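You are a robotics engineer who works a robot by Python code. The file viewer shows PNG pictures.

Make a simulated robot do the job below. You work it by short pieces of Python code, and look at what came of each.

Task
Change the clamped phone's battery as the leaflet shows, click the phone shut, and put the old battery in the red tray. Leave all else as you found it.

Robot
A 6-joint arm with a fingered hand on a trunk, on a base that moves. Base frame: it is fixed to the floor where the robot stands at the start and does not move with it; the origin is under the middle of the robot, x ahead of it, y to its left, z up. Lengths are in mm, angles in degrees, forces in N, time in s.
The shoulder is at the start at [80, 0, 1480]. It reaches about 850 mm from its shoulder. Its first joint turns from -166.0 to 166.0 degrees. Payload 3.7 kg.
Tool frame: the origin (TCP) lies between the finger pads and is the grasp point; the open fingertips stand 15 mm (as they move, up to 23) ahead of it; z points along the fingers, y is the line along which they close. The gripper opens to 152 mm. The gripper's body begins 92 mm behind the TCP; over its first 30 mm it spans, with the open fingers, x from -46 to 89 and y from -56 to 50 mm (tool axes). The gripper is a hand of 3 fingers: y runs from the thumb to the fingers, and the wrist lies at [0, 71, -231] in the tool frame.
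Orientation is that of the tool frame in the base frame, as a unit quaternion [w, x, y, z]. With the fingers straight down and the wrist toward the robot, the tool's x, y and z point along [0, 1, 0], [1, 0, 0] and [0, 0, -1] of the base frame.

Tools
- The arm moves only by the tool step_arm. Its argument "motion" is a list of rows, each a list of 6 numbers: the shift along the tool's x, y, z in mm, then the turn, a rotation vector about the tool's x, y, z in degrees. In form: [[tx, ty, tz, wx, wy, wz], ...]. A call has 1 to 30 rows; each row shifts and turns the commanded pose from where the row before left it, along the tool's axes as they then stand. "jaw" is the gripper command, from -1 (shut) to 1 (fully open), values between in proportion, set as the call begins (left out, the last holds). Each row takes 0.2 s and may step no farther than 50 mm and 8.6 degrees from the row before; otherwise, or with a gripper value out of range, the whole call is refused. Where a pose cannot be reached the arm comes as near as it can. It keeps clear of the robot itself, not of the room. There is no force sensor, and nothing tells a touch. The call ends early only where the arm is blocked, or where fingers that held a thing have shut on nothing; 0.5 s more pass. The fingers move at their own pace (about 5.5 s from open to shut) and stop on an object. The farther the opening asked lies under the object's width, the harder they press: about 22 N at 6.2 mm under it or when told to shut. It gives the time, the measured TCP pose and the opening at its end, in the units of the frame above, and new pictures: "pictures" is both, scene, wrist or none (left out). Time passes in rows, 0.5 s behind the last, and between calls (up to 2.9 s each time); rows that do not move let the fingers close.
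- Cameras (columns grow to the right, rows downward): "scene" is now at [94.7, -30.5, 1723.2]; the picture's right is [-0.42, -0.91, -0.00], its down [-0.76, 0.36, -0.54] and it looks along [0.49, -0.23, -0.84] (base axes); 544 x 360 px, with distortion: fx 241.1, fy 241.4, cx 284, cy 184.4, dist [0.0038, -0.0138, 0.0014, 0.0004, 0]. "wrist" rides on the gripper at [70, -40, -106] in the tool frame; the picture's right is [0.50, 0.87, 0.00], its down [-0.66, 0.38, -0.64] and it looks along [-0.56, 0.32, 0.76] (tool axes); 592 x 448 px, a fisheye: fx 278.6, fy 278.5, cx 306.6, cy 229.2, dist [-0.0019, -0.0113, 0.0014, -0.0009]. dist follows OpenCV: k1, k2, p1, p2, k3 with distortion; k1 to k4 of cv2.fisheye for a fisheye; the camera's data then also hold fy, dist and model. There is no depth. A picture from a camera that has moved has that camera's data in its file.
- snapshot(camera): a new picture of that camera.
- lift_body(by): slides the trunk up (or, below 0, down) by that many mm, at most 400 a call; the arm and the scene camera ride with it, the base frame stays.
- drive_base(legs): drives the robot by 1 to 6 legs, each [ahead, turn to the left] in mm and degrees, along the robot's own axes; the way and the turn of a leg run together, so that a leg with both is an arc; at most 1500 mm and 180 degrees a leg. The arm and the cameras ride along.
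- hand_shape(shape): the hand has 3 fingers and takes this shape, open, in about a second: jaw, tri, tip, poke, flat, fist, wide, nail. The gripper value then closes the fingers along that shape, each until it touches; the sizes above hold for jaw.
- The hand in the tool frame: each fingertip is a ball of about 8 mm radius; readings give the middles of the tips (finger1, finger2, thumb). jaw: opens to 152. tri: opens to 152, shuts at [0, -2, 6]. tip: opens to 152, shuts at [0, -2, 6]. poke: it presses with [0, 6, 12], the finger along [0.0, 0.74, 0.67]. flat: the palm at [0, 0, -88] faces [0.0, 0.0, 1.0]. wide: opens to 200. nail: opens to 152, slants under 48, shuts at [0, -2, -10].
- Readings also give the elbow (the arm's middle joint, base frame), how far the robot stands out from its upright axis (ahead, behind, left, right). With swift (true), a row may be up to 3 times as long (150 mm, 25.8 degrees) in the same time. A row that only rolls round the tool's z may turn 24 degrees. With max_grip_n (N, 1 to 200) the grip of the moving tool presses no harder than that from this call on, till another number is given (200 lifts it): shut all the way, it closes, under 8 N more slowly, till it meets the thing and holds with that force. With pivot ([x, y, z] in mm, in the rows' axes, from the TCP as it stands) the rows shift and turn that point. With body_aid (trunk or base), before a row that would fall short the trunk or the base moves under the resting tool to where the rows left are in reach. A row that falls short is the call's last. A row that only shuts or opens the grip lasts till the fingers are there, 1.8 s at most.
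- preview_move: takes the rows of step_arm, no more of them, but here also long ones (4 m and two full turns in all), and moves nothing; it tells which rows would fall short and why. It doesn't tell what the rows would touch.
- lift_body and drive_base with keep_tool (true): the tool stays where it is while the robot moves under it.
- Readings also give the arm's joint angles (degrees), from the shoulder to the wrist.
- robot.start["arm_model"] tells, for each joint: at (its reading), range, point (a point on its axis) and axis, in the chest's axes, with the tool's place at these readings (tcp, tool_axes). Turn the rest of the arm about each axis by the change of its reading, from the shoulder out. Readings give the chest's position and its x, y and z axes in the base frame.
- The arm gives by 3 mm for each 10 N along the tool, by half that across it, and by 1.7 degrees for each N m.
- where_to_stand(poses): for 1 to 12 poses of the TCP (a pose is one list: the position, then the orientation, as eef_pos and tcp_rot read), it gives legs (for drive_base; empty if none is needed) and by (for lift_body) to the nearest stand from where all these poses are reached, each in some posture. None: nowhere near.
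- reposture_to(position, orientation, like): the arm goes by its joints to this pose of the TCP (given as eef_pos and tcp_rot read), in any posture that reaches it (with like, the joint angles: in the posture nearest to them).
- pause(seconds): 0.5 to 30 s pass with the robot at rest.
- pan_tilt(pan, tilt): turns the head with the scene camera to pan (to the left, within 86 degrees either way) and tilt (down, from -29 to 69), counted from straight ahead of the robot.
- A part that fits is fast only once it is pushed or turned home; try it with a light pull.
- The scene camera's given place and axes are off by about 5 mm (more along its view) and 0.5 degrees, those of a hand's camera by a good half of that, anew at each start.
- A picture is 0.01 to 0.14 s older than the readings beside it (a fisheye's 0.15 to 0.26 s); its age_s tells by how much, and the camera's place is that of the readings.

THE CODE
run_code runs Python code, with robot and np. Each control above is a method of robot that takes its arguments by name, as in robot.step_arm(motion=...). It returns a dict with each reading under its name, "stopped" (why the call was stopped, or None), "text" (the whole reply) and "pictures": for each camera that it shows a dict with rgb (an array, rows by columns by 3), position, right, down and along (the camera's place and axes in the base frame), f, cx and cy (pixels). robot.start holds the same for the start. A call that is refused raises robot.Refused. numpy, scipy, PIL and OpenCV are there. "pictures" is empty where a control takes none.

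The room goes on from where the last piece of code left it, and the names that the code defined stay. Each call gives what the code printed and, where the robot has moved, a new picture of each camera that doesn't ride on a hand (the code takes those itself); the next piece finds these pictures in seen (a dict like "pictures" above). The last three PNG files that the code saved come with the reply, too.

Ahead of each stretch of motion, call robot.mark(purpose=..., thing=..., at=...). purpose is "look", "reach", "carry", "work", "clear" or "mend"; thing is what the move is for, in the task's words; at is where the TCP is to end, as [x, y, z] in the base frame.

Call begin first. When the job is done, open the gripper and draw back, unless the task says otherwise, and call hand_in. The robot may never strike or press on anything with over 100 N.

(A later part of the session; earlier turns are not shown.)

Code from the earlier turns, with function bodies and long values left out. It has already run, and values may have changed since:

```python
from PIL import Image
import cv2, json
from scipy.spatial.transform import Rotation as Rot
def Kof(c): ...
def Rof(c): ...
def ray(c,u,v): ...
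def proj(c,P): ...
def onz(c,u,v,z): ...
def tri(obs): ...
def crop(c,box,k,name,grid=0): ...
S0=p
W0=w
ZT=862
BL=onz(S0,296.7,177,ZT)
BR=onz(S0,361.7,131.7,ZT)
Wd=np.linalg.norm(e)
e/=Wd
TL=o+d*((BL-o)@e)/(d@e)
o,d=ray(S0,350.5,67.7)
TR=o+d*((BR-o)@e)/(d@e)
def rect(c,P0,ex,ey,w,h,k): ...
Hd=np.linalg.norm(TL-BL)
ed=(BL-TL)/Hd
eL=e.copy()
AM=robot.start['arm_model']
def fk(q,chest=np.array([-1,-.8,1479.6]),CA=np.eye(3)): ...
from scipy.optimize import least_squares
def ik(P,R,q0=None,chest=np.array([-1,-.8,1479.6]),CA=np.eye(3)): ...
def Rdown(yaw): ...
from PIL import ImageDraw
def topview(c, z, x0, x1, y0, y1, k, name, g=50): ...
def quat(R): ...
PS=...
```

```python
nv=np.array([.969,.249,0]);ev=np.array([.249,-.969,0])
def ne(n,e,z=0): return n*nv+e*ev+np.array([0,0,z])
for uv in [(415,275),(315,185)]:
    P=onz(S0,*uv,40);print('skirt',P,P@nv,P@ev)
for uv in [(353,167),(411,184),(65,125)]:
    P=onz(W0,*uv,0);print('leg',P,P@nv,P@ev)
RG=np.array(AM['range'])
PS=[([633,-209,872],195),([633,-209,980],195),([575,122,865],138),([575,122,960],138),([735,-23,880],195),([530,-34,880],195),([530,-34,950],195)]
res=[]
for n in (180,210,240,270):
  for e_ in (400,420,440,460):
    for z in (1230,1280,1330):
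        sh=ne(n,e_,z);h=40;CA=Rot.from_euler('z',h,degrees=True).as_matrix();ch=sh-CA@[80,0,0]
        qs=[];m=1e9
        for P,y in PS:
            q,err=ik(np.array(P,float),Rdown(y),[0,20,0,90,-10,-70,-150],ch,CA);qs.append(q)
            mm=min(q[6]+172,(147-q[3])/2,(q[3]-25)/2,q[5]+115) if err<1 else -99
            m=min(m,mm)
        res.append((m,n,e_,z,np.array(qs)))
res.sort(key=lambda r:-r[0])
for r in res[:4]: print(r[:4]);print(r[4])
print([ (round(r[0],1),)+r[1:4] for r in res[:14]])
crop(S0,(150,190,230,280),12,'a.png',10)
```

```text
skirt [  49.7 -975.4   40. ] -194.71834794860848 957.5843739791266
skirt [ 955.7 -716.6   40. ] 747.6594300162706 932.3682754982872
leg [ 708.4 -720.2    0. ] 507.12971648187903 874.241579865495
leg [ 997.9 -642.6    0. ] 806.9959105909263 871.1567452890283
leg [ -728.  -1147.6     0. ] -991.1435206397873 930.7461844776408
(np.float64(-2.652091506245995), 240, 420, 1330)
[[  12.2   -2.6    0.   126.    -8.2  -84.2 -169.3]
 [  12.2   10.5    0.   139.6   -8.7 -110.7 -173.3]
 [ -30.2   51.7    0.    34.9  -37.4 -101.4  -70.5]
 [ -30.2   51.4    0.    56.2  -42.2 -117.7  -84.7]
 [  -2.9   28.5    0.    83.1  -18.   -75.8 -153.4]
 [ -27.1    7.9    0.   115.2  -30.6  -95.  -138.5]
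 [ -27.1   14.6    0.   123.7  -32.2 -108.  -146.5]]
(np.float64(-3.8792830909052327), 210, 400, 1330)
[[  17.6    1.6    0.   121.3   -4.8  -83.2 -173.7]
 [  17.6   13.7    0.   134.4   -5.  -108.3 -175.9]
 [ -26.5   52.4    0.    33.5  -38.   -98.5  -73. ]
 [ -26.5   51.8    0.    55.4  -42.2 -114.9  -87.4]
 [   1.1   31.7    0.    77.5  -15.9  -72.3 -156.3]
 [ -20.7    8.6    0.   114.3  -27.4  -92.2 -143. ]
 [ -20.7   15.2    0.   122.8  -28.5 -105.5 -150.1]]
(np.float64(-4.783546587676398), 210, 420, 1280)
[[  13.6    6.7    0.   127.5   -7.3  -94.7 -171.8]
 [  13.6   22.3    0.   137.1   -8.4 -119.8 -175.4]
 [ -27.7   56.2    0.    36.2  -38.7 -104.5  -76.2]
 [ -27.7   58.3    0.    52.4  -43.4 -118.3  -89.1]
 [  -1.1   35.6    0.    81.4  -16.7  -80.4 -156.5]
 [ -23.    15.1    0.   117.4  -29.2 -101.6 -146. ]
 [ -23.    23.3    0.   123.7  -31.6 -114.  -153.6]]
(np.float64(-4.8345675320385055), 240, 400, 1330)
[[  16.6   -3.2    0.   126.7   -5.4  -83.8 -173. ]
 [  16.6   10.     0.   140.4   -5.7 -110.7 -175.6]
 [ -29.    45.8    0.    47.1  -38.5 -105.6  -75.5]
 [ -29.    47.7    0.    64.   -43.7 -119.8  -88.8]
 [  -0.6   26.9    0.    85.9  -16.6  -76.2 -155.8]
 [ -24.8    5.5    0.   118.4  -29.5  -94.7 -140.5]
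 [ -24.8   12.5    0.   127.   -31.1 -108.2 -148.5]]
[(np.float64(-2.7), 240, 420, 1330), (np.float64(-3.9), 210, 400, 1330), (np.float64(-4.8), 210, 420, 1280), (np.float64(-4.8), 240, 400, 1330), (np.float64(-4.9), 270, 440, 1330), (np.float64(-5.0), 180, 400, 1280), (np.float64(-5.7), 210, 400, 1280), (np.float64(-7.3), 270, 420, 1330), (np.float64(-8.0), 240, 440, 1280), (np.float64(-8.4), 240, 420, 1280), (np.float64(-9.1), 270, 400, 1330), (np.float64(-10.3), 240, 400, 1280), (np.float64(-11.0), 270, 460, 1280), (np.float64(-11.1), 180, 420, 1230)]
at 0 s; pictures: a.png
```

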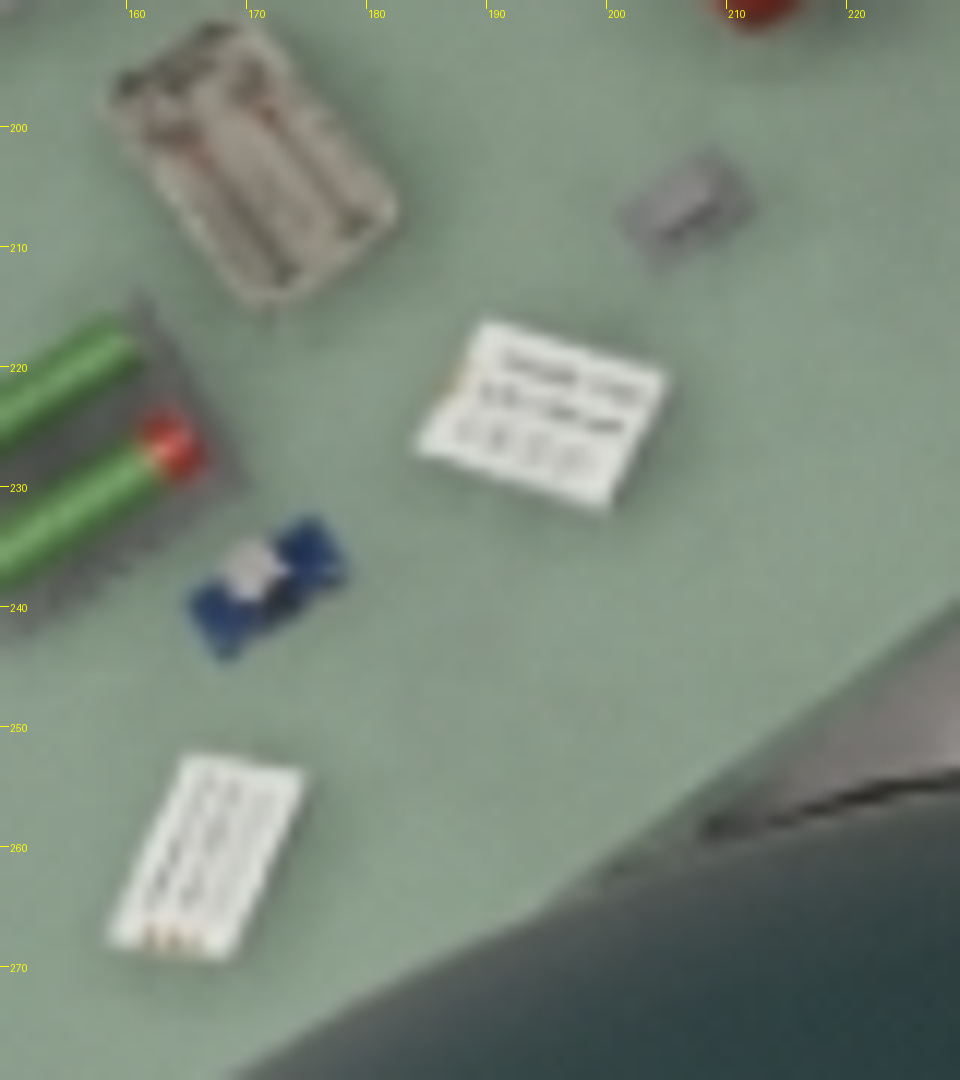

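```python
PS=[([633,-209,872],15),([633,-209,922],15),([575,122,865],-42),([575,122,905],-42),([735,-23,885],60)]
res=[]
for n in (200,230,260,290,320):
  for e_ in (0,40,80,120,160,200,240):
    for z in (1480,):
        sh=ne(n,e_,z);h=0;CA=Rot.from_euler('z',h,degrees=True).as_matrix();ch=sh-CA@[80,0,0]
        qs=[];m=1e9
        for P,y in PS:
            q,err=ik(np.array(P,float),Rdown(y),[0,35,0,55,0,-105,-y],ch,CA);qs.append(q)
            mm=min(q[6]+172,(147-q[3])/2,(q[3]-25)/2,q[5]+115) if err<1 else -99
            m=min(m,mm)
        res.append((m,n,e_,z,np.array(qs)))
res.sort(key=lambda r:-r[0])
for r in res[:3]: print(r[:4]);print(r[4])
print([ (round(float(r[0]),1),)+r[1:4] for r in res[:14]])
for L in ([([633,-209,872],15),([633,-209,922],15)],[([633,-209,872],195),([633,-209,980],195)],[([633,-209,872],195),([575,122,865],138)],[([633,-209,872],15),([575,122,865],-42)],[([850,-100,900],15)],[([900,-150,900],150)]):
    print(robot.where_to_stand(poses=[list(map(float,P))+quat(Rdown(y)) for P,y in L])['text'])
```

```text
(np.float64(-4.534490422389965), 290, 80, 1480)
[[  24.9   28.8    0.    47.7  -25.6 -107.5  -40.8]
 [  24.9   25.7    0.    64.3  -28.3 -119.5  -47.5]
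 [ -13.8    7.1    0.    79.6   34.1 -108.5   60.5]
 [ -13.8    6.3    0.    89.3   36.2 -115.8   66. ]
 [  -5.3   36.8    0.    35.7  -31.9  -97.1  -51.7]]
(np.float64(-4.574169254843909), 290, 40, 1480)
[[  28.7   38.1    0.    29.9  -26.6  -98.3  -40.3]
 [  28.7   31.8    0.    53.6  -29.  -113.7  -48.7]
 [  -7.     7.6    0.    78.9   31.5 -112.    54.3]
 [  -7.     6.8    0.    88.7   33.9 -119.6   59.7]
 [  -0.5   40.5    0.    28.1  -33.6  -91.5  -53.4]]
(np.float64(-5.846327054798152), 320, 80, 1480)
[[  27.5   23.1    0.    57.5  -27.5 -110.1  -45.2]
 [  27.5   21.1    0.    71.9  -30.4 -120.8  -51.8]
 [ -13.7    1.8    0.    86.1   34.3 -109.5   61.1]
 [ -13.7    1.2    0.    95.5   36.5 -116.7   66.7]
 [  -4.7   27.7    0.    52.6  -32.9 -103.4  -56.4]]
[(-4.5, 290, 80, 1480), (-4.6, 290, 40, 1480), (-5.8, 320, 80, 1480), (-5.9, 320, 40, 1480), (-9.3, 290, 120, 1480), (-9.5, 320, 0, 1480), (-10.3, 320, 120, 1480), (-13.3, 290, 160, 1480), (-14.2, 320, 160, 1480), (-16.8, 290, 200, 1480), (-17.7, 320, 200, 1480), (-19.8, 290, 240, 1480), (-20.7, 320, 240, 1480), (-99.0, 200, 0, 1480)]
legs: None
by: None
legs: [[0.0, -45.0], [106.1, 0.0], [0.0, 45.0]]
by: -200.0
legs: [[0.0, -45.0], [106.1, 0.0], [0.0, 45.0]]
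by: -200.0
legs: [[0.0, -23.2], [571.2, 0.0], [0.0, 23.2]]
by: 0.0
legs: None
by: None
legs: [[0.0, -14.0], [309.2, 0.0], [0.0, 14.0]]
by: -200.0
at 0 s; pictures: scene
```

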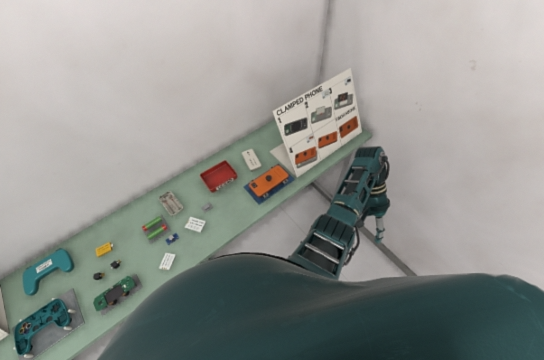

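```python
def Rq(q): return Rot.from_quat([q[1],q[2],q[3],q[0]]).as_matrix()
def rows_to(P0,R0,way,step=45,ang=8):
    rows=[];P=np.array(P0,float);R=R0
    for w_ in way:
        P1=np.array(w_[0],float);R1=w_[1];st=w_[2] if len(w_)>2 else step
        rv=Rot.from_matrix(R.T@R1).as_rotvec()
        n=max(1,int(np.ceil(np.linalg.norm(P1-P)/st-1e-6)),int(np.ceil(np.degrees(np.linalg.norm(rv))/ang-1e-6)))
        dP=(P1-P)/n;dR=Rot.from_rotvec(rv/n).as_matrix()
        for i in range(n):
            rows.append([float(x) for x in np.r_[R.T@dP,np.degrees(rv/n)]]);R=R@dR
        P=P1
    return rows
P0=np.array(robot.start['eef_pos']);R0=Rq(robot.start['tcp_rot'])
def Rz(a): return Rot.from_euler('z',a,degrees=True).as_matrix()
def trial(n,e_,z,h,L):
    sh=ne(n,e_,z);CA=Rz(h);ch=sh-CA@[80,0,0]
    way=[(CA.T@(np.array(P,float)-ch)+[0,0,1479.6],CA.T@Rdown(y)) for P,y in L]
    r=robot.preview_move(motion=rows_to(P0,R0,way,2000,170))
    print((n,e_,z,h),'centre',ch,ch@nv,ch@ev);print(r['text'])
    for P,y in L: print('   ',P,y,ik(np.array(P,float),Rdown(y),[0,20,0,90,-10,-70,-150],ch,CA))
L=[([600,-100,950],180),([633,-209,950],195),([633,-209,865],195),([633,-209,865],198),([633,-209,930],195),([530,-34,930],195),([530,-34,880],195),([735,-23,930],195),([575,122,930],138),([575,122,865],138)]
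trial(250,440,1315,55,L)
trial(215,440,1260,55,L)
```

```text
(250, 440, 1315, 55) centre [ 305.9 -429.6 1315. ] 189.45934593183014 492.4983038611698
would fall short: row 1 (row 1: joint 5 at its end (1 is at the shoulder); short by 404.0 mm and 124.0 degrees; another posture of the arm reaches the last pose; with body_aid the robot looks for a place from which the rows are in reach)
fingertips at the last pose, as now bent (base frame): [[539.0, 148.0, 1022.0], [684.0, 130.0, 1022.0], [596.0, 14.0, 1022.0]]
    [600, -100, 950] 180 (array([  -1.1,   16.1,    0. ,  125.5,  -35.2, -112.2, -146.2]), np.float64(1.8308774113197815e-11))
    [633, -209, 950] 195 (array([  22.3,    7.6,    0. ,  139. ,  -11.8, -107.6, -169.9]), np.float64(2.5922305215095356e-13))
    [633, -209, 865] 195 (array([  22.3,   -2.6,    0. ,  128. ,  -11.3,  -86.8, -165.6]), np.float64(5.183785539673607e-10))
    [633, -209, 865] 198 (array([  23.1,   -2.8,    0. ,  128.2,   -8.9,  -86.3, -168.7]), np.float64(6.440197119988723e-10))
    [633, -209, 930] 195 (array([  22.3,    4.7,    0. ,  136.8,  -11.6, -102.6, -168.8]), np.float64(3.7993394221869444e-13))
    [530, -34, 930] 195 (array([ -15.6,   15.4,    0. ,  120.9,  -33.8, -107.7, -143.3]), np.float64(3.7761831640934195e-13))
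    [530, -34, 880] 195 (array([ -15.6,   10.7,    0. ,  115. ,  -32.4,  -98.8, -137.4]), np.float64(3.6861994401411827e-13))
    [735, -23, 930] 195 (array([   9.3,   32.5,    0. ,   90.8,  -19.2,  -87.6, -154.7]), np.float64(3.767049156723719e-13))
    [575, 122, 930] 138 (array([ -17.2,   54. ,    0. ,   47.6,  -40. , -114.3,  -78.6]), np.float64(1.2627851952704087e-10))
    [575, 122, 865] 138 (array([ -17.2,   55.9,    0. ,   29.2,  -36.7, -101.4,  -68. ]), np.float64(3.769219659615267e-11))
(215, 440, 1260, 55) centre [ 272.  -438.4 1260. ] 154.42567593183017 492.4983038611698
would fall short: row 1, 2 (row 1: joint 5 at its end (1 is at the shoulder); short by 417.0 mm and 124.0 degrees; another posture of the arm reaches the last pose; with body_aid the robot looks for a place from which the rows are in reach)
fingertips at the last pose, as now bent (base frame): [[566.0, 125.0, 1077.0], [711.0, 107.0, 1077.0], [623.0, -9.0, 1077.0]]
    [600, -100, 950] 180 (array([   2.8,   26.7,    0. ,  123.5,  -35.1, -118. , -153.6]), np.float64(2.387394208447306e-13))
    [633, -209, 950] 195 (array([  24.5,   20.6,    0. ,  136.6,  -11.2, -117.8, -173.3]), np.float64(3.3873098864706926e-13))
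    [633, -209, 865] 195 (array([  24.5,    8.2,    0. ,  129. ,  -10. ,  -98.2, -169.4]), np.float64(6.653618907483702e-10))
    [633, -209, 865] 198 (array([  25.2,    8. ,    0. ,  129.2,   -7.6,  -97.8, -172. ]), np.float64(8.994026921581965e-10))
    [633, -209, 930] 195 (array([  24.5,   17.3,    0. ,  135.2,  -10.8, -113.2, -172.3]), np.float64(3.6371774415527493e-13))
    [530, -34, 930] 195 (array([ -10.8,   24.7,    0. ,  120.9,  -33. , -113.7, -151.4]), np.float64(1.4635866463027052e-11))
    [530, -34, 880] 195 (array([ -10.8,   18.8,    0. ,  116.8,  -31.1, -105.2, -145.8]), np.float64(3.319803876749258e-13))
    [735, -23, 930] 195 (array([  11.5,   41.6,    0. ,   86.1,  -17.9,  -91.3, -157.8]), np.float64(3.476377208281363e-13))
    [575, 122, 930] 138 (array([ -14.3,   61.7,    0. ,   42.7,  -41.2, -114.6,  -83.1]), np.float64(3.7254980561904e-11))
    [575, 122, 865] 138 (array([ -14.3,   62. ,    0. ,   28.1,  -38. , -103.5,  -73.4]), np.float64(1.213051531431652e-11))
at 0 s; pictures: scene
```

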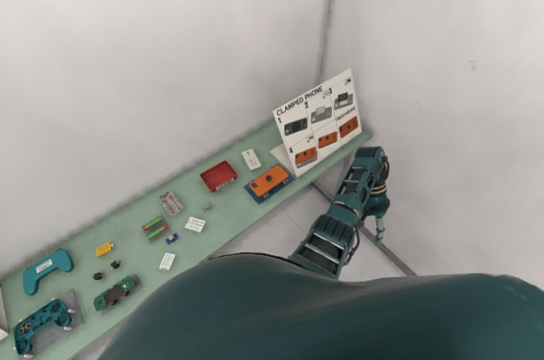

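```python
ST={}
def upd(r):
    ST['P']=np.array(r['eef_pos'],float);ST['R']=Rq(r['tcp_rot']);ST['r']=r
    R=ST['R']
    print('t',r['time'],'P',ST['P'],'yaw %.1f'%(np.degrees(np.arctan2(R[1,1],R[0,1]))%360),'tilt',np.degrees(R[:2,2]),'w',r['grip_width'],'q',r['joint angles'],'chest',r['chest position'],'stop',r['stopped'])
    return r
def wrist():
    return robot.snapshot(camera='wrist')['pictures']['wrist']
sh=ne(250,440,1315);CA=Rz(55);ch=sh-CA@[80,0,0]
Pt=CA.T@(np.array([610,-130,950.])-ch)+[0,0,1479.6];Rt=CA.T@Rdown(185)
robot.mark(purpose='reach',thing="the phone's back cover",at=[float(x) for x in Pt])
r=upd(robot.reposture_to(position=[float(x) for x in Pt],orientation=quat(Rt),like=[5,14,0,129,-30,-110,-152]))
print(r['text'])
W1=wrist();crop(W1,(0,0,592,448),2,'a.png',50)
```

```text
t 2.7 P [ 418.7  -77.2 1115. ] yaw 130.1 tilt [ 0.1 -0.2] w 152.0 q [4.4, 13.2, 0.0, 130.6, -29.4, -110.5, -153.3] chest [-0.8, -0.7, 1479.6] stop None
time: 2.7
eef_pos: [418.7, -77.2, 1115.0]
tcp_rot: [0.0, -0.343, 0.939, -0.002]
grip_width: 152.0
shape: jaw
fingertips: [[72.6, 42.0, 6.1], [-72.7, 42.4, 5.9], [0.1, -84.1, 5.5]]
joint angles: [4.4, 13.2, 0.0, 130.6, -29.4, -110.5, -153.3]
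elbow: [190.6, -8.0, 1155.7]
trunk travel left (down, up): [-840.0, 0.0]
robot x, y, heading: [0.9, 0.5, -0.1]
stands out: [487.0, 268.0, 304.0, 304.0]
chest position: [-0.8, -0.7, 1479.6]
chest axes: [[1.0, 0.0, -0.0001], [0.0, 1.0, 0.0001], [0.0001, -0.0001, 1.0]]
head pan, tilt: [-25.1, 57.4]
at 3 s; pictures: scene, a.png
```

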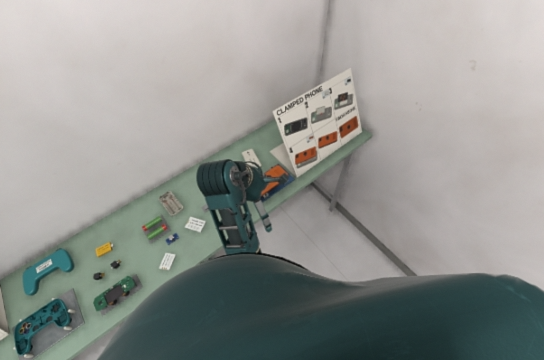

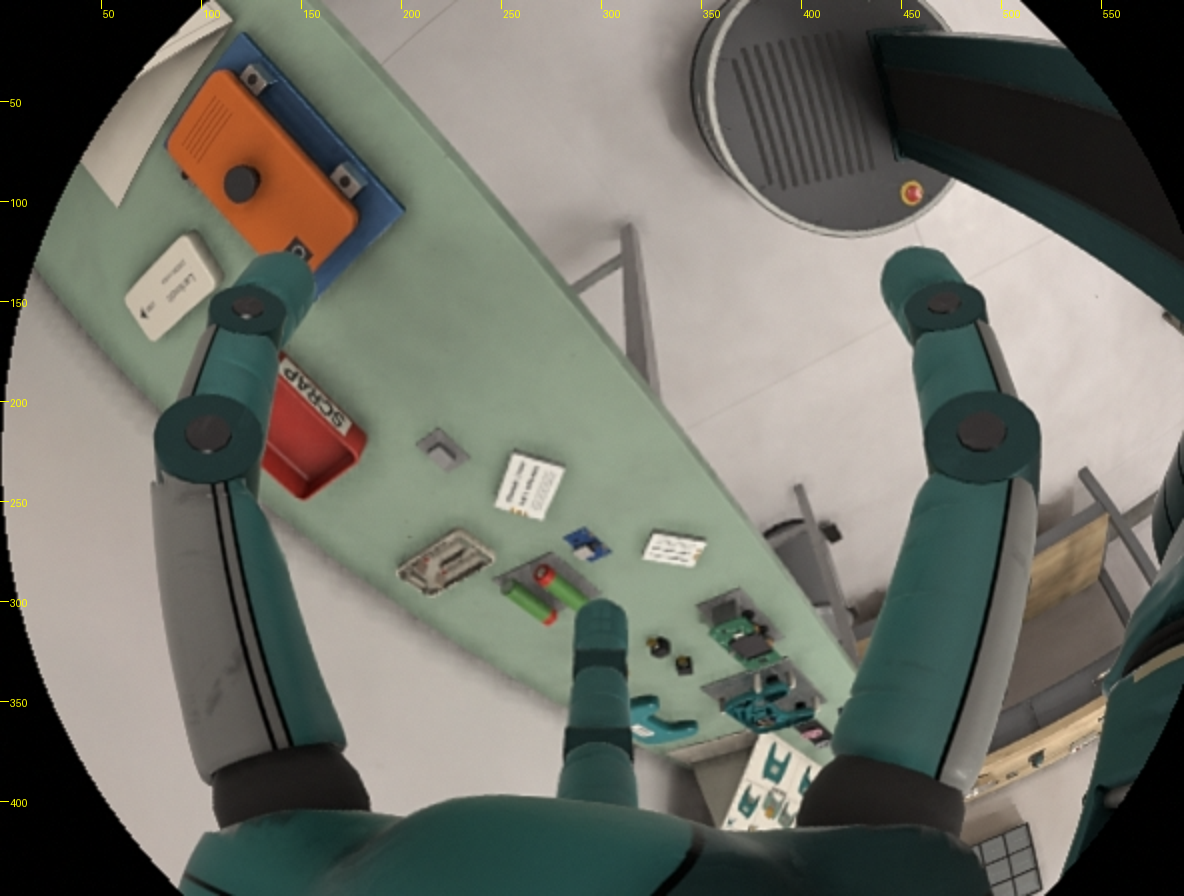

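```python
crop(W1,(50,0,220,170),7,'a.png',10)
topview(W1,867,430,680,20,300,5,'b.png',20)
print(tri([(S0,268.3,177.6),(W1,120,91.5)]))
print(tri([(S0,258.7,204.3),(W1,202,104)]))
print(tri([(S0,269,151),(W1,58.5,103)]))
print(tri([(S0,296.7,177),(W1,116.5,9)]),tri([(W0,539.5,214),(W1,116.5,9)]))
print(tri([(S0,205.3,220.3),(W1,256,224.5)]),tri([(S0,199.8,232),(W1,282.5,232.5)]))
topview(W1,885,520,740,-340,-80,5,'c.png',20)
```

```text
(array([ 580.8, -191.4,  971.1]), [2.8, 2.8])
(array([ 533.6, -126.5,  898.7]), [2.2, 2.2])
(array([ 787.5, -273.7,  865.2]), [4.2, 4.2])
(array([ 645.5, -354. ,  792. ]), [0.6, 0.6]) (array([ 605.2, -322.3,  859.6]), [0.3, 0.3])
(array([563.2,  79.3, 880. ]), [0.5, 0.5]) (array([529.5, 110.9, 876.8]), [1.1, 1.1])
at 3 s; pictures: a.png, b.png, c.png
```

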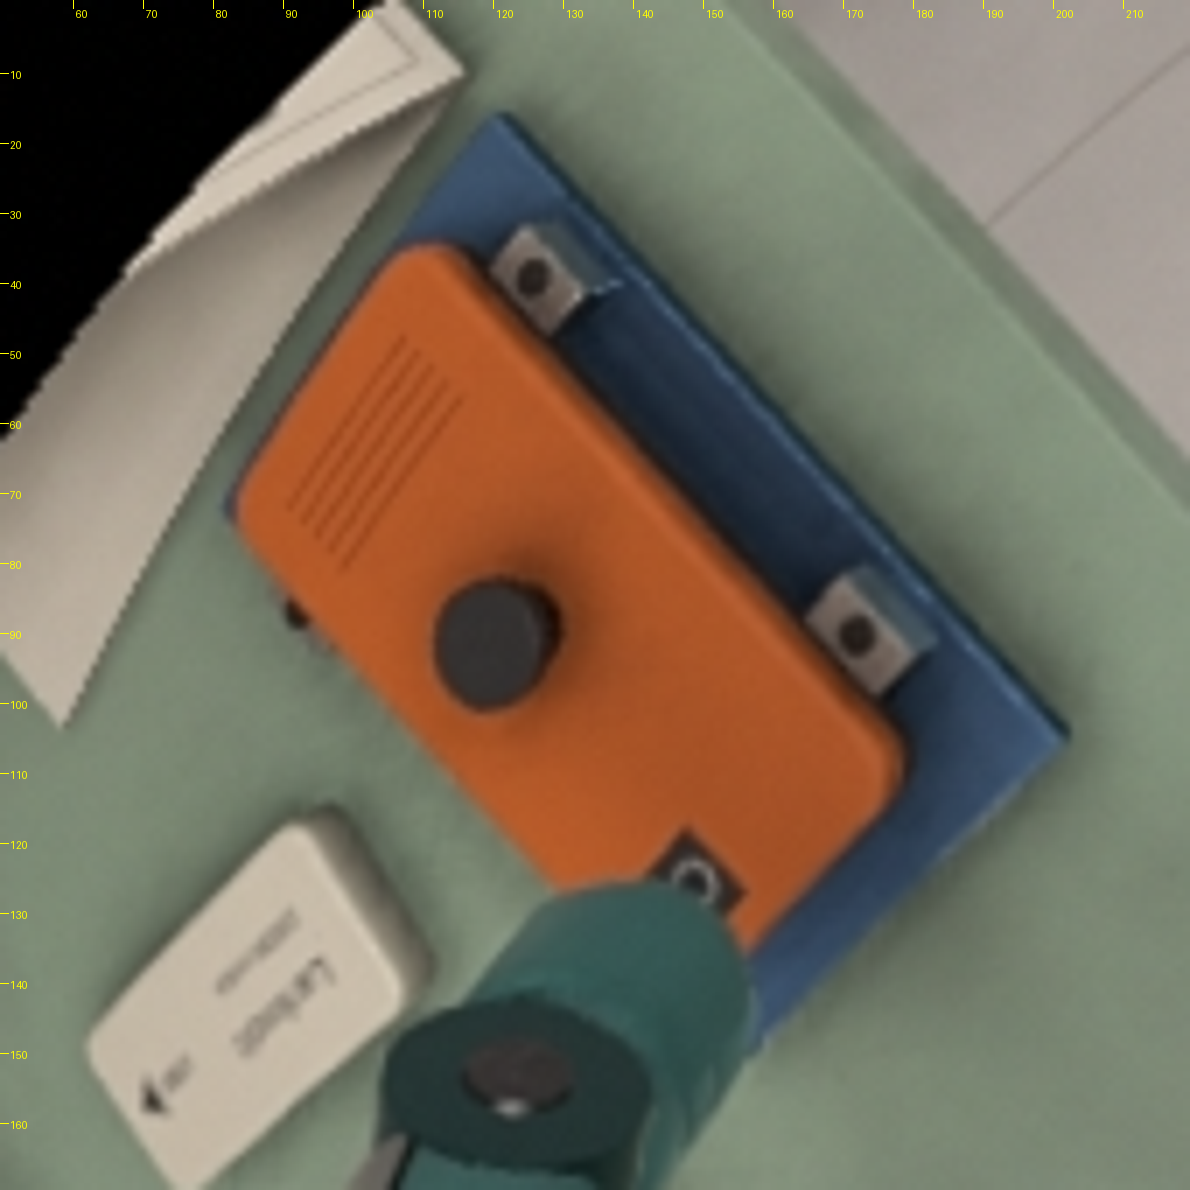

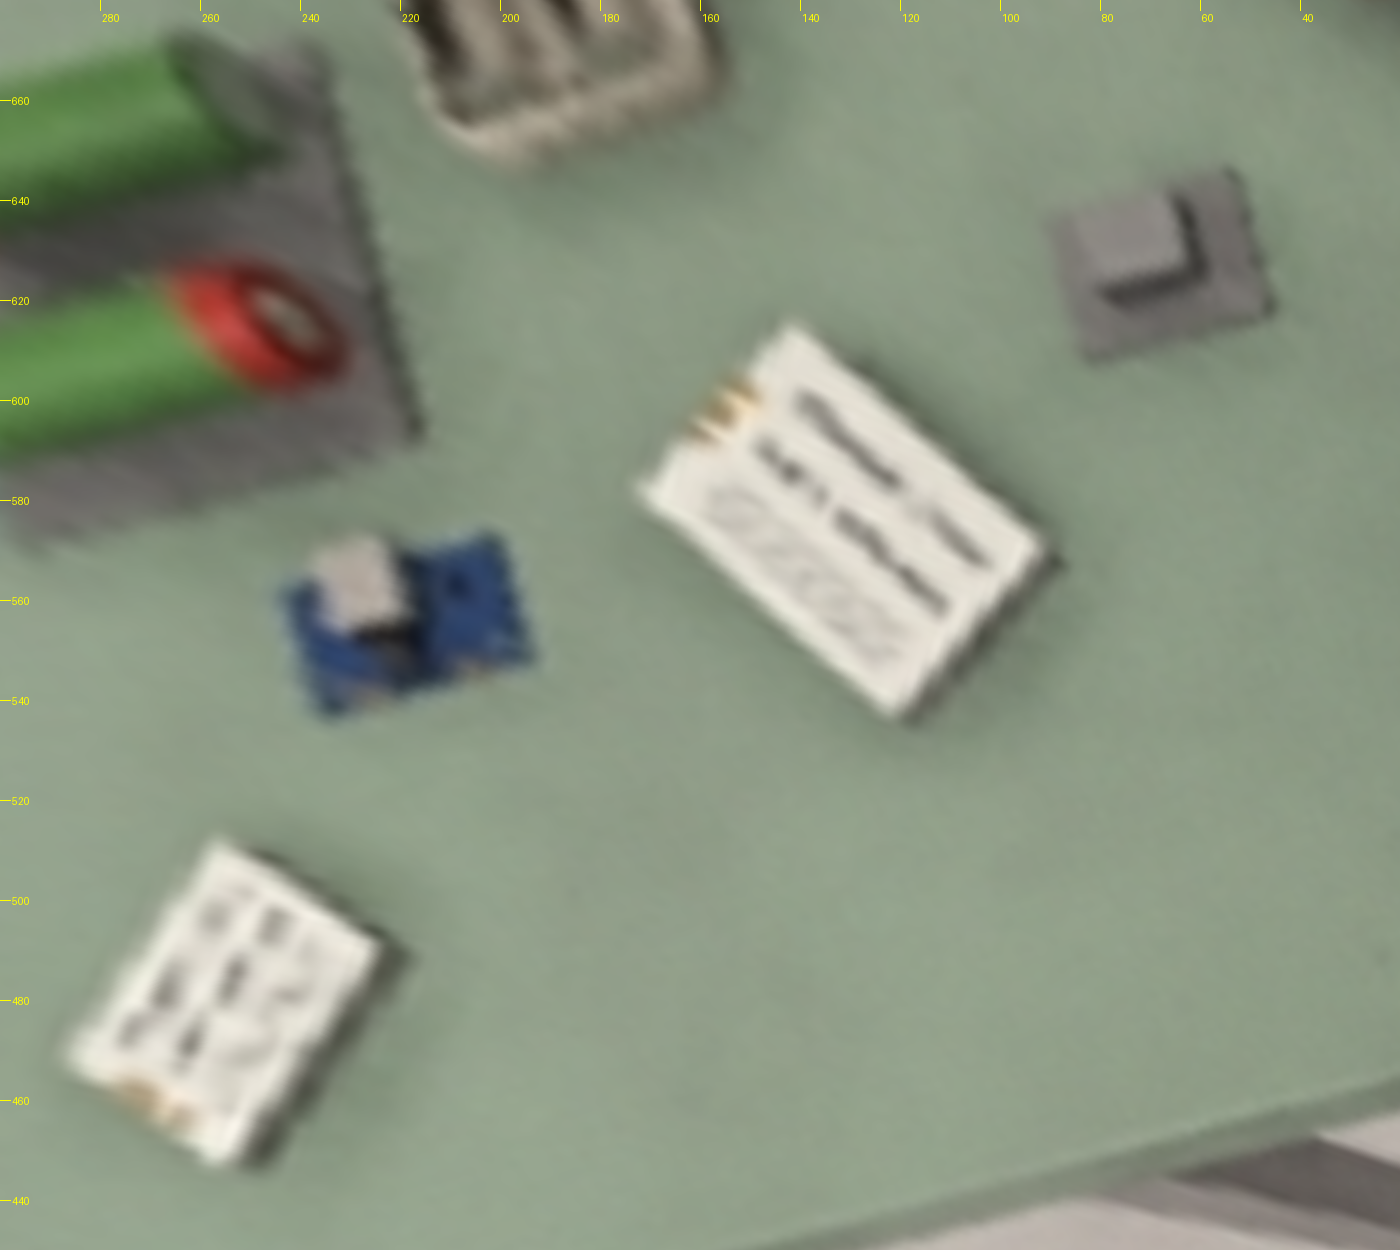

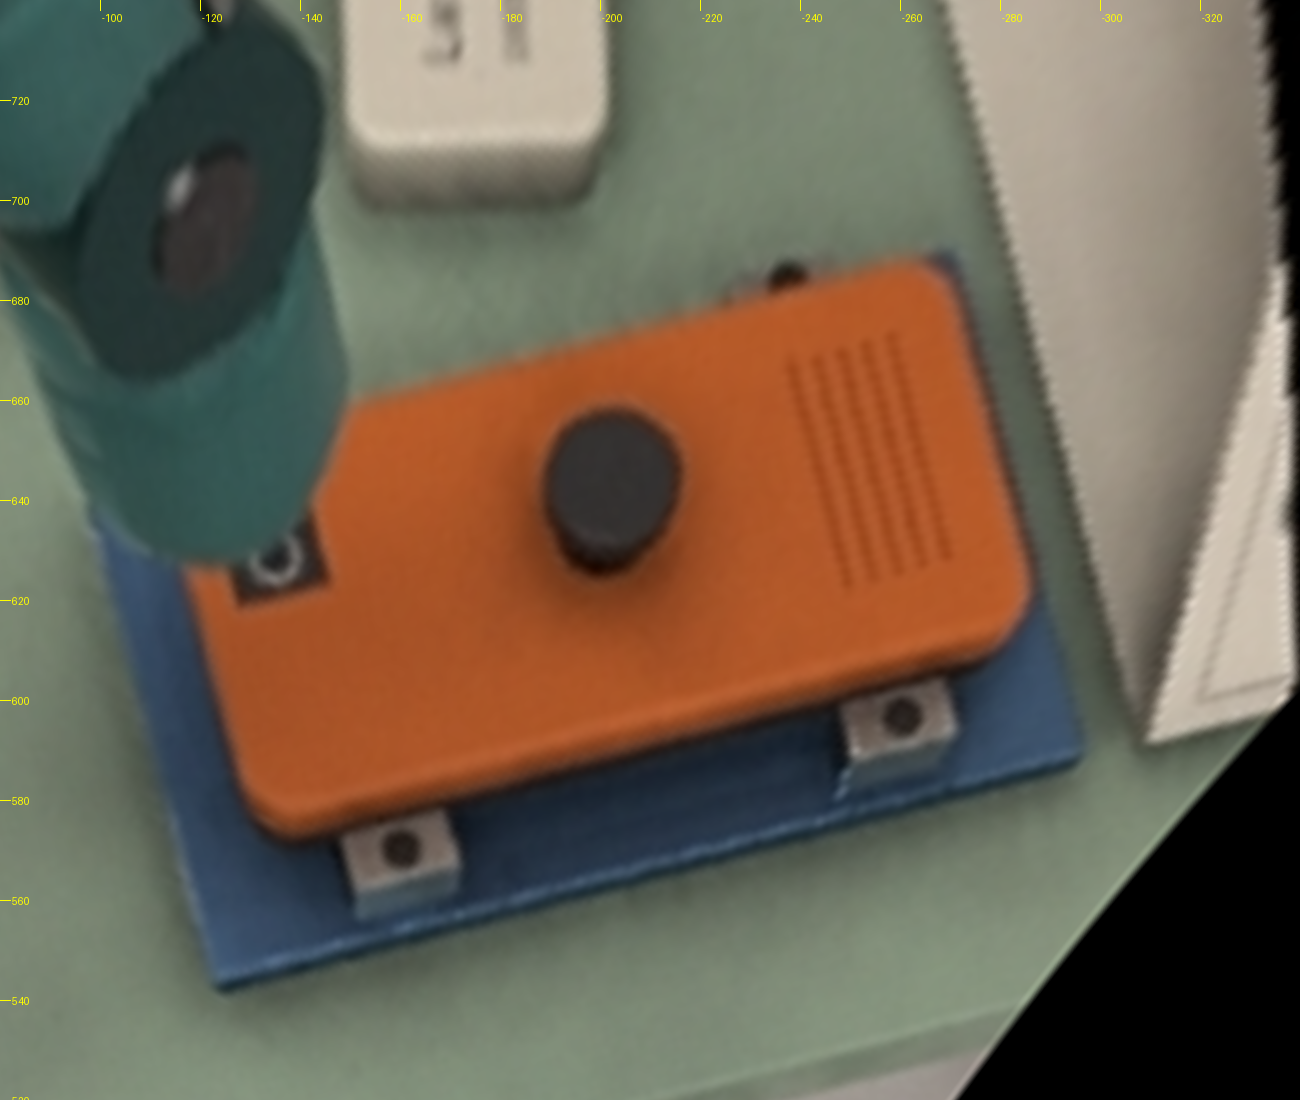

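```python
tgt=(ne(248,418)-Rz(55)@[80,0,0])[:2]
def sim(legs,x=0.9,y=0.5,h=-0.1):
    for L,t in legs:
        for i in range(100):
            h+=t/200;x+=L/100*np.cos(np.radians(h));y+=L/100*np.sin(np.radians(h));h+=t/200
    return np.array([x,y,h])
mk=lambda v:[[0,float(v[0])],[float(v[1]),0],[-150.,float(55.1-v[0])]]
sol=least_squares(lambda v:sim(mk(v))[:2]-tgt,[135,-400]);legs=mk(sol.x);print(tgt,legs,sim(legs))
robot.mark(purpose='reach',thing="the phone's back cover",at=[603,-110,1115])
r=upd(robot.drive_base(legs=legs));print(r['text'])
W2=wrist();crop(W2,(0,0,592,448),2,'a.png',50)
```

```text
[ 298.5 -408.8] [[0, 136.32573954069883], [-393.49982603897195, 0], [-150.0, -81.22573954069884]] [ 298.5 -408.8   55. ]
t 14.5 P [ 610.4  -78.8 1114.5] yaw 187.7 tilt [ 0.  -0.2] w 152.0 q [4.3, 13.2, 0.0, 130.4, -29.5, -110.5, -153.1] chest [319.2, -392.7, 1478.6] stop None
time: 14.5
eef_pos: [610.4, -78.8, 1114.5]
tcp_rot: [0.001, 0.753, -0.658, 0.001]
grip_width: 152.0
shape: jaw
fingertips: [[72.6, 42.0, 6.1], [-72.7, 42.4, 5.9], [0.1, -84.1, 5.5]]
joint angles: [4.3, 13.2, 0.0, 130.4, -29.5, -110.5, -153.1]
elbow: [429.3, -236.9, 1157.5]
trunk travel left (down, up): [-840.0, 0.0]
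robot x, y, heading: [317.2, -393.3, 57.7]
stands out: [488.0, 268.0, 304.0, 304.0]
chest position: [319.2, -392.7, 1478.6]
chest axes: [[0.534, 0.8455, -0.0001], [-0.8455, 0.534, -0.0002], [-0.0001, 0.0002, 1.0]]
head pan, tilt: [-25.1, 57.4]
at 15 s; pictures: scene, a.png
```

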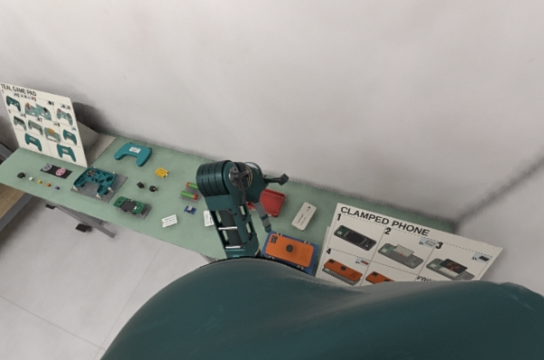

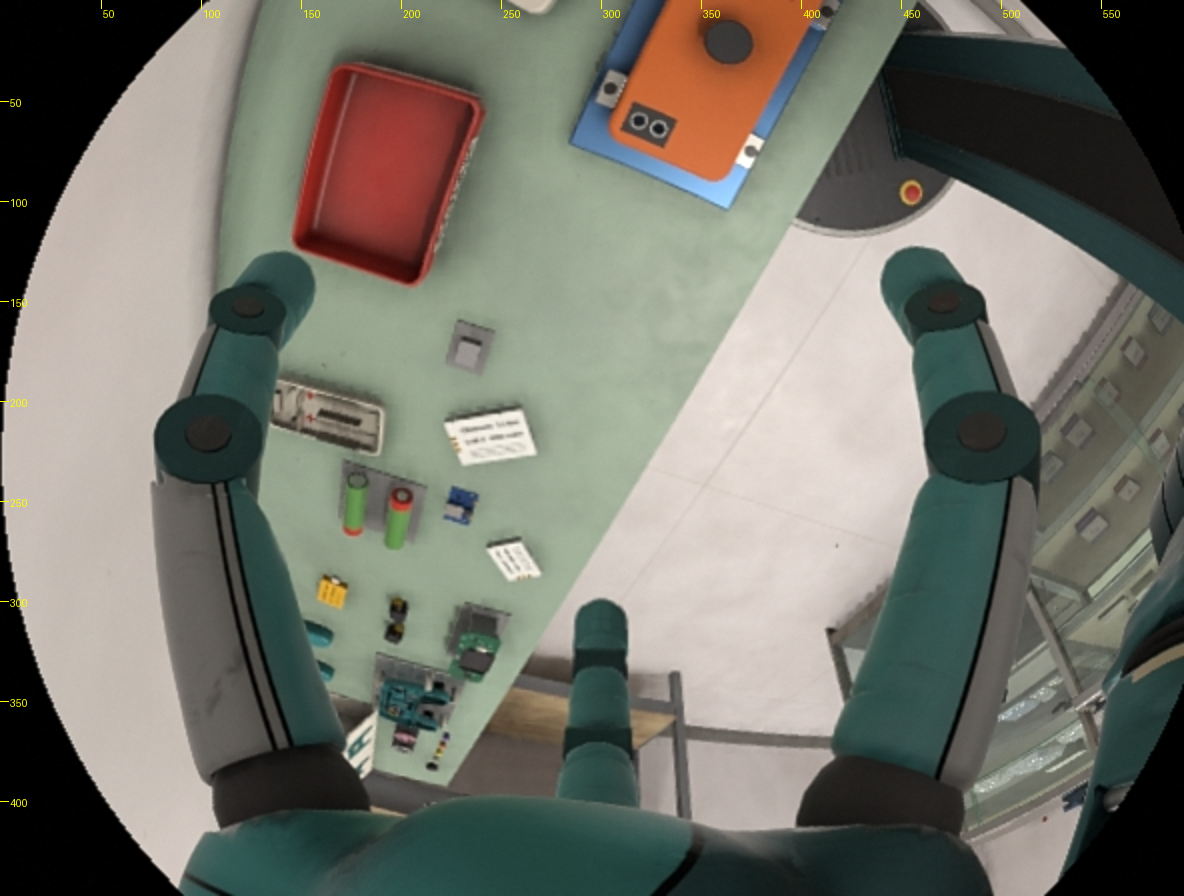

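```python
S2=seen['scene']
Image.fromarray(rect(S2,TL,eL,ed,Wd,Hd,3)).save('a.png')
crop(W2,(275,0,425,115),8,'b.png',10)
CA=np.array(r['chest axes']).T
L=[([625,-197,970],193),([625,-197,880],193),([530,-34,930],193),([530,-34,880],193),([735,-23,930],193),([575,122,930],140),([575,122,865],140)]
for z in (1315,1350,1400):
    print(z)
    for P,y in L: 
        q,er=ik(np.array(P,float),Rdown(y),[0,20,0,90,-10,-70,-150],np.array([319.2,-392.7,z]),CA);print('   ',P,y,q,round(er,1))
print(tri([(W1,119.2,91.8),(W2,363.8,20.7)]))
print(tri([(W1,171.8,90.3),(W2,375.3,75.2)]))
print(tri([(W1,201.5,105),(W2,363.7,104)]))
print(tri([(W1,256,224.5),(W2,260,202.5)]),tri([(W1,282.5,232.5),(W2,268,227)]))
topview(W2,868,430,680,20,300,5,'c.png',20)
```

```text
1315
    [625, -197, 970] 193 [  27.7    7.2    0.   146.6  -11.9 -114.7 -171.9] 0.0
    [625, -197, 880] 193 [  27.7   -5.9    0.   135.2  -10.8  -90.5 -166.9] 0.0
    [530, -34, 930] 193 [ -12.4   10.2    0.   129.   -35.2 -110.6 -144.1] 0.0
    [530, -34, 880] 193 [ -12.4    4.9    0.   122.8  -33.4 -101.2 -137.4] 0.0
    [735, -23, 930] 193 [  14.5   27.6    0.   100.   -18.9  -91.6 -156.5] 0.0
    [575, 122, 930] 140 [ -14.4   44.     0.    68.4  -44.  -121.   -88.5] 0.0
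    [575, 122, 865] 140 [ -14.4   41.8    0.    58.3  -39.9 -111.9  -79.4] 0.0
1350
    [625, -197, 970] 193 [  27.7    1.2    0.   142.8  -11.2 -104.9 -169.7] 0.0
    [625, -197, 880] 193 [  27.7   -9.     0.   129.6  -10.9  -82.  -165.3] 0.0
    [530, -34, 930] 193 [ -12.4    6.3    0.   124.8  -33.8 -104.  -139.3] 0.0
    [530, -34, 880] 193 [ -12.4    2.2    0.   117.7  -32.8  -94.6 -133.1] 0.0
    [735, -23, 930] 193 [  14.5   24.9    0.    96.2  -18.9  -85.4 -154.4] 0.0
    [575, 122, 930] 140 [ -14.4   42.5    0.    63.6  -41.6 -116.4  -83.6] 0.0
    [575, 122, 865] 140 [ -14.4   42.1    0.    50.3  -38.2 -105.8  -74.2] 0.0
1400
    [625, -197, 970] 193 [  27.7   -5.4    0.   135.9  -10.8  -91.8 -167.1] 0.0
    [625, -197, 880] 193 [  27.7  -11.6    0.   120.6  -11.5  -70.6 -162.9] 0.0
    [530, -34, 930] 193 [ -12.4    2.2    0.   117.7  -32.8  -94.6 -133.1] 0.0
    [530, -34, 880] 193 [ -12.4   -0.2    0.   109.2  -32.8  -85.4 -127.1] 0.0
    [735, -23, 930] 193 [  14.5   22.2    0.    89.3  -19.4  -76.3 -151.2] 0.0
    [575, 122, 930] 140 [ -14.4   41.8    0.    54.   -38.9 -108.5  -76.5] 0.0
    [575, 122, 865] 140 [-14.4  46.2   0.   30.7 -36.6 -93.5 -64.7] 0.0
(array([ 623.7, -196.5,  911.6]), [2.0, 2.0])
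(array([ 567.7, -158.6,  889.8]), [1.8, 1.8])
(array([ 548.5, -120.9,  873.2]), [1.7, 1.7])
(array([567.6,  87.7, 871.5]), [2.3, 2.3]) (array([532.5, 117.6, 874.3]), [3.3, 3.3])
at 15 s; pictures: a.png, b.png, c.png
```

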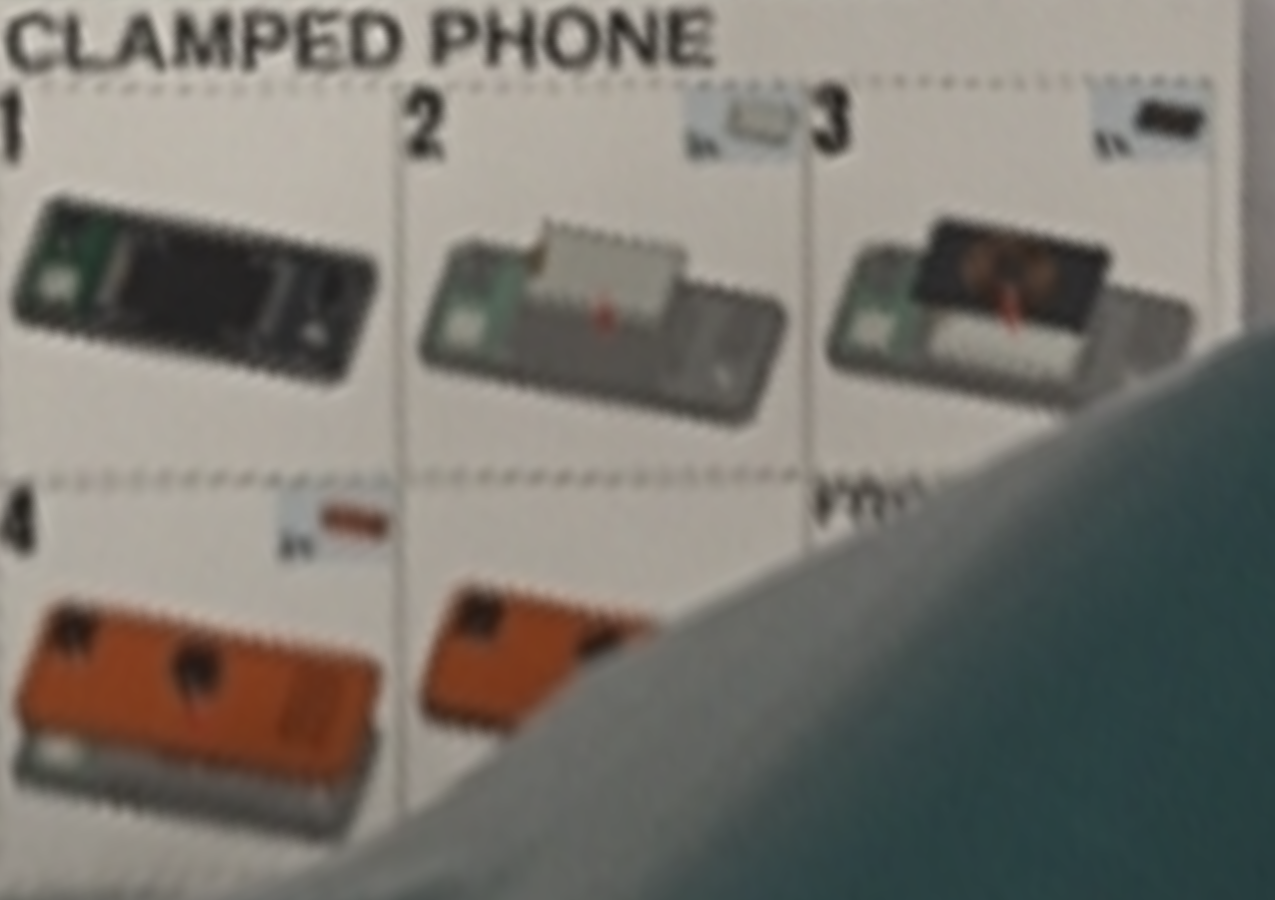

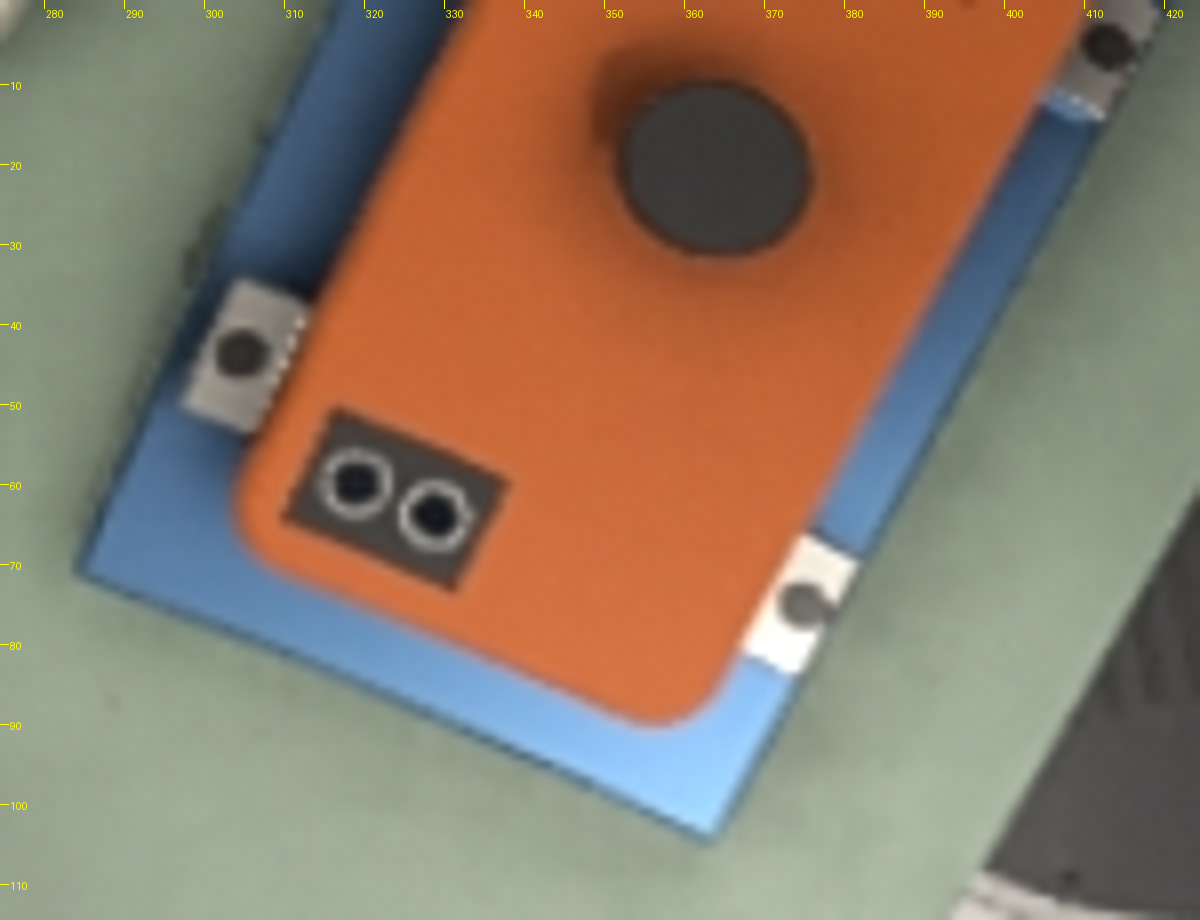

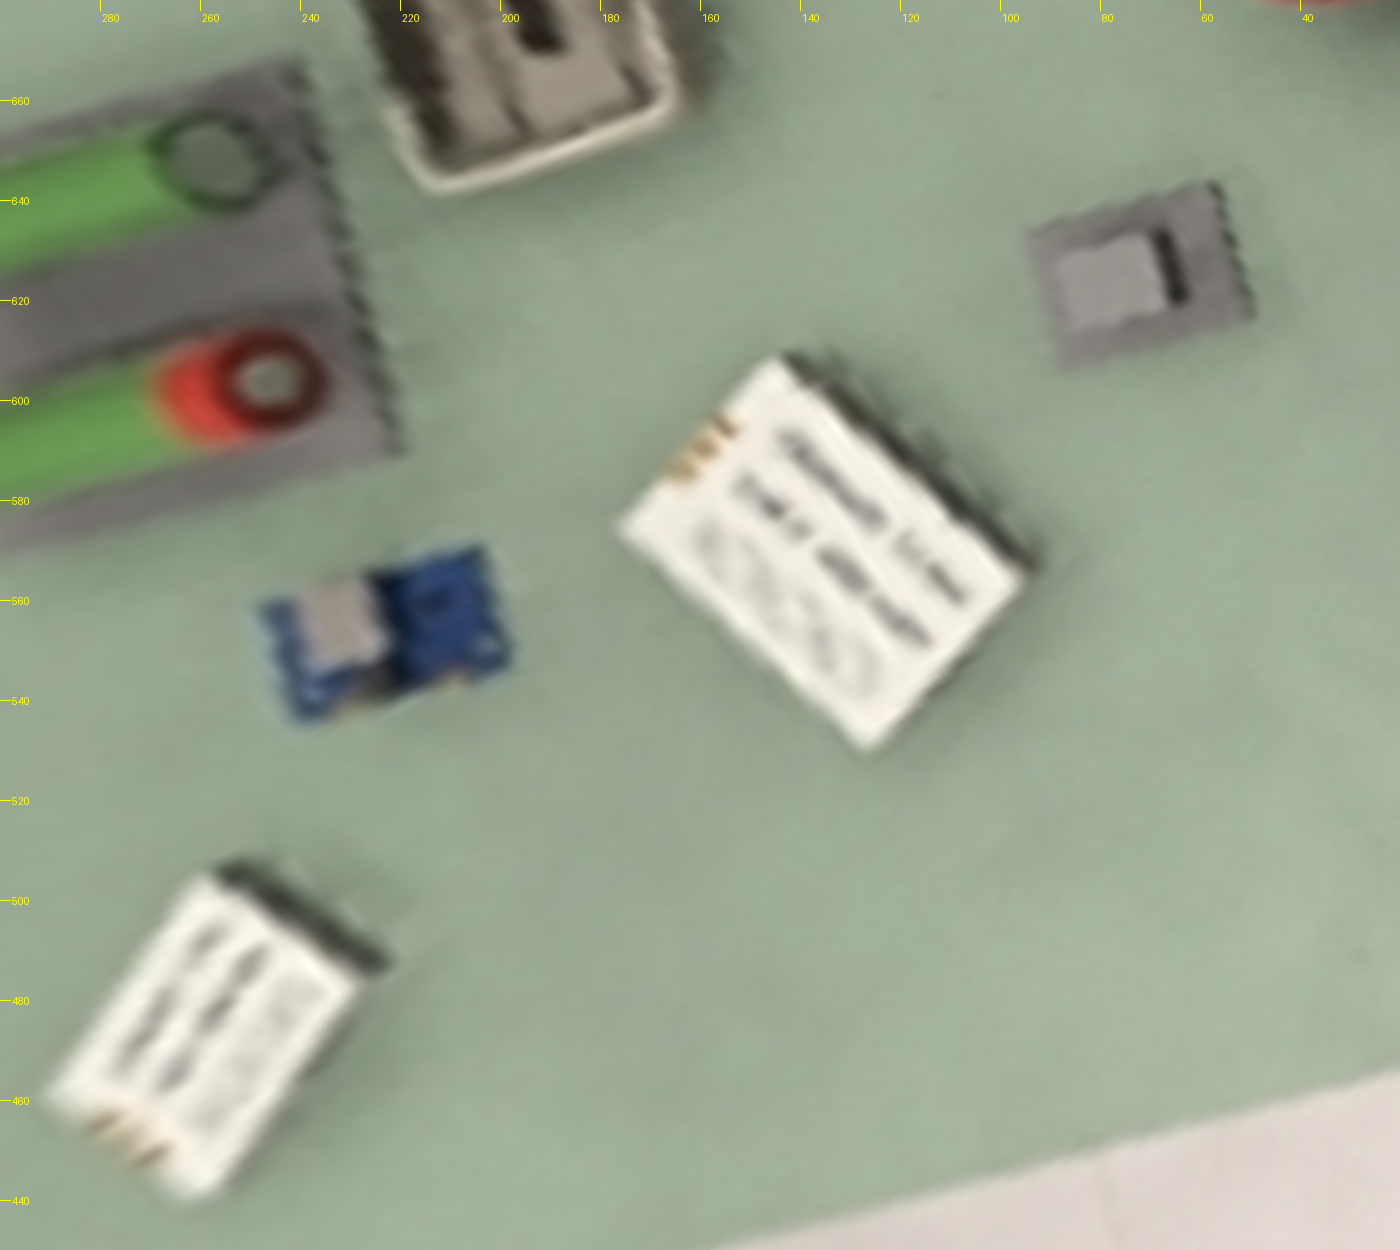

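```python
robot.mark(purpose='reach',thing="the phone's back cover",at=[624,-197,912])
r=upd(robot.lift_body(by=-94))
W3=wrist();crop(W3,(0,0,592,448),2,'a.png',50)
L=[([625,-197,990],193),([625,-197,880],193),([625,-197,940],193),([530,-34,930],193),([530,-34,870],193),([735,-23,930],193),([735,-23,880],193),([575,122,930],140),([575,122,860],140)]
print(robot.preview_move(motion=rows_to(ST['P'],ST['R'],[(P,Rdown(y)) for P,y in L],2000,170))['text'])
```

```text
t 16.2 P [ 610.2  -78.5 1021. ] yaw 187.7 tilt [ 0.  -0.2] w 152.0 q [4.4, 13.3, 0.0, 130.4, -29.5, -110.5, -153.1] chest [319.7, -392.8, 1384.7] stop None
every row is in reach
fingertips at the last pose, as now bent (base frame): [[495.0, 93.0, 854.0], [589.0, 205.0, 854.0], [638.0, 68.0, 854.0]]
at 16 s; pictures: scene, a.png
```

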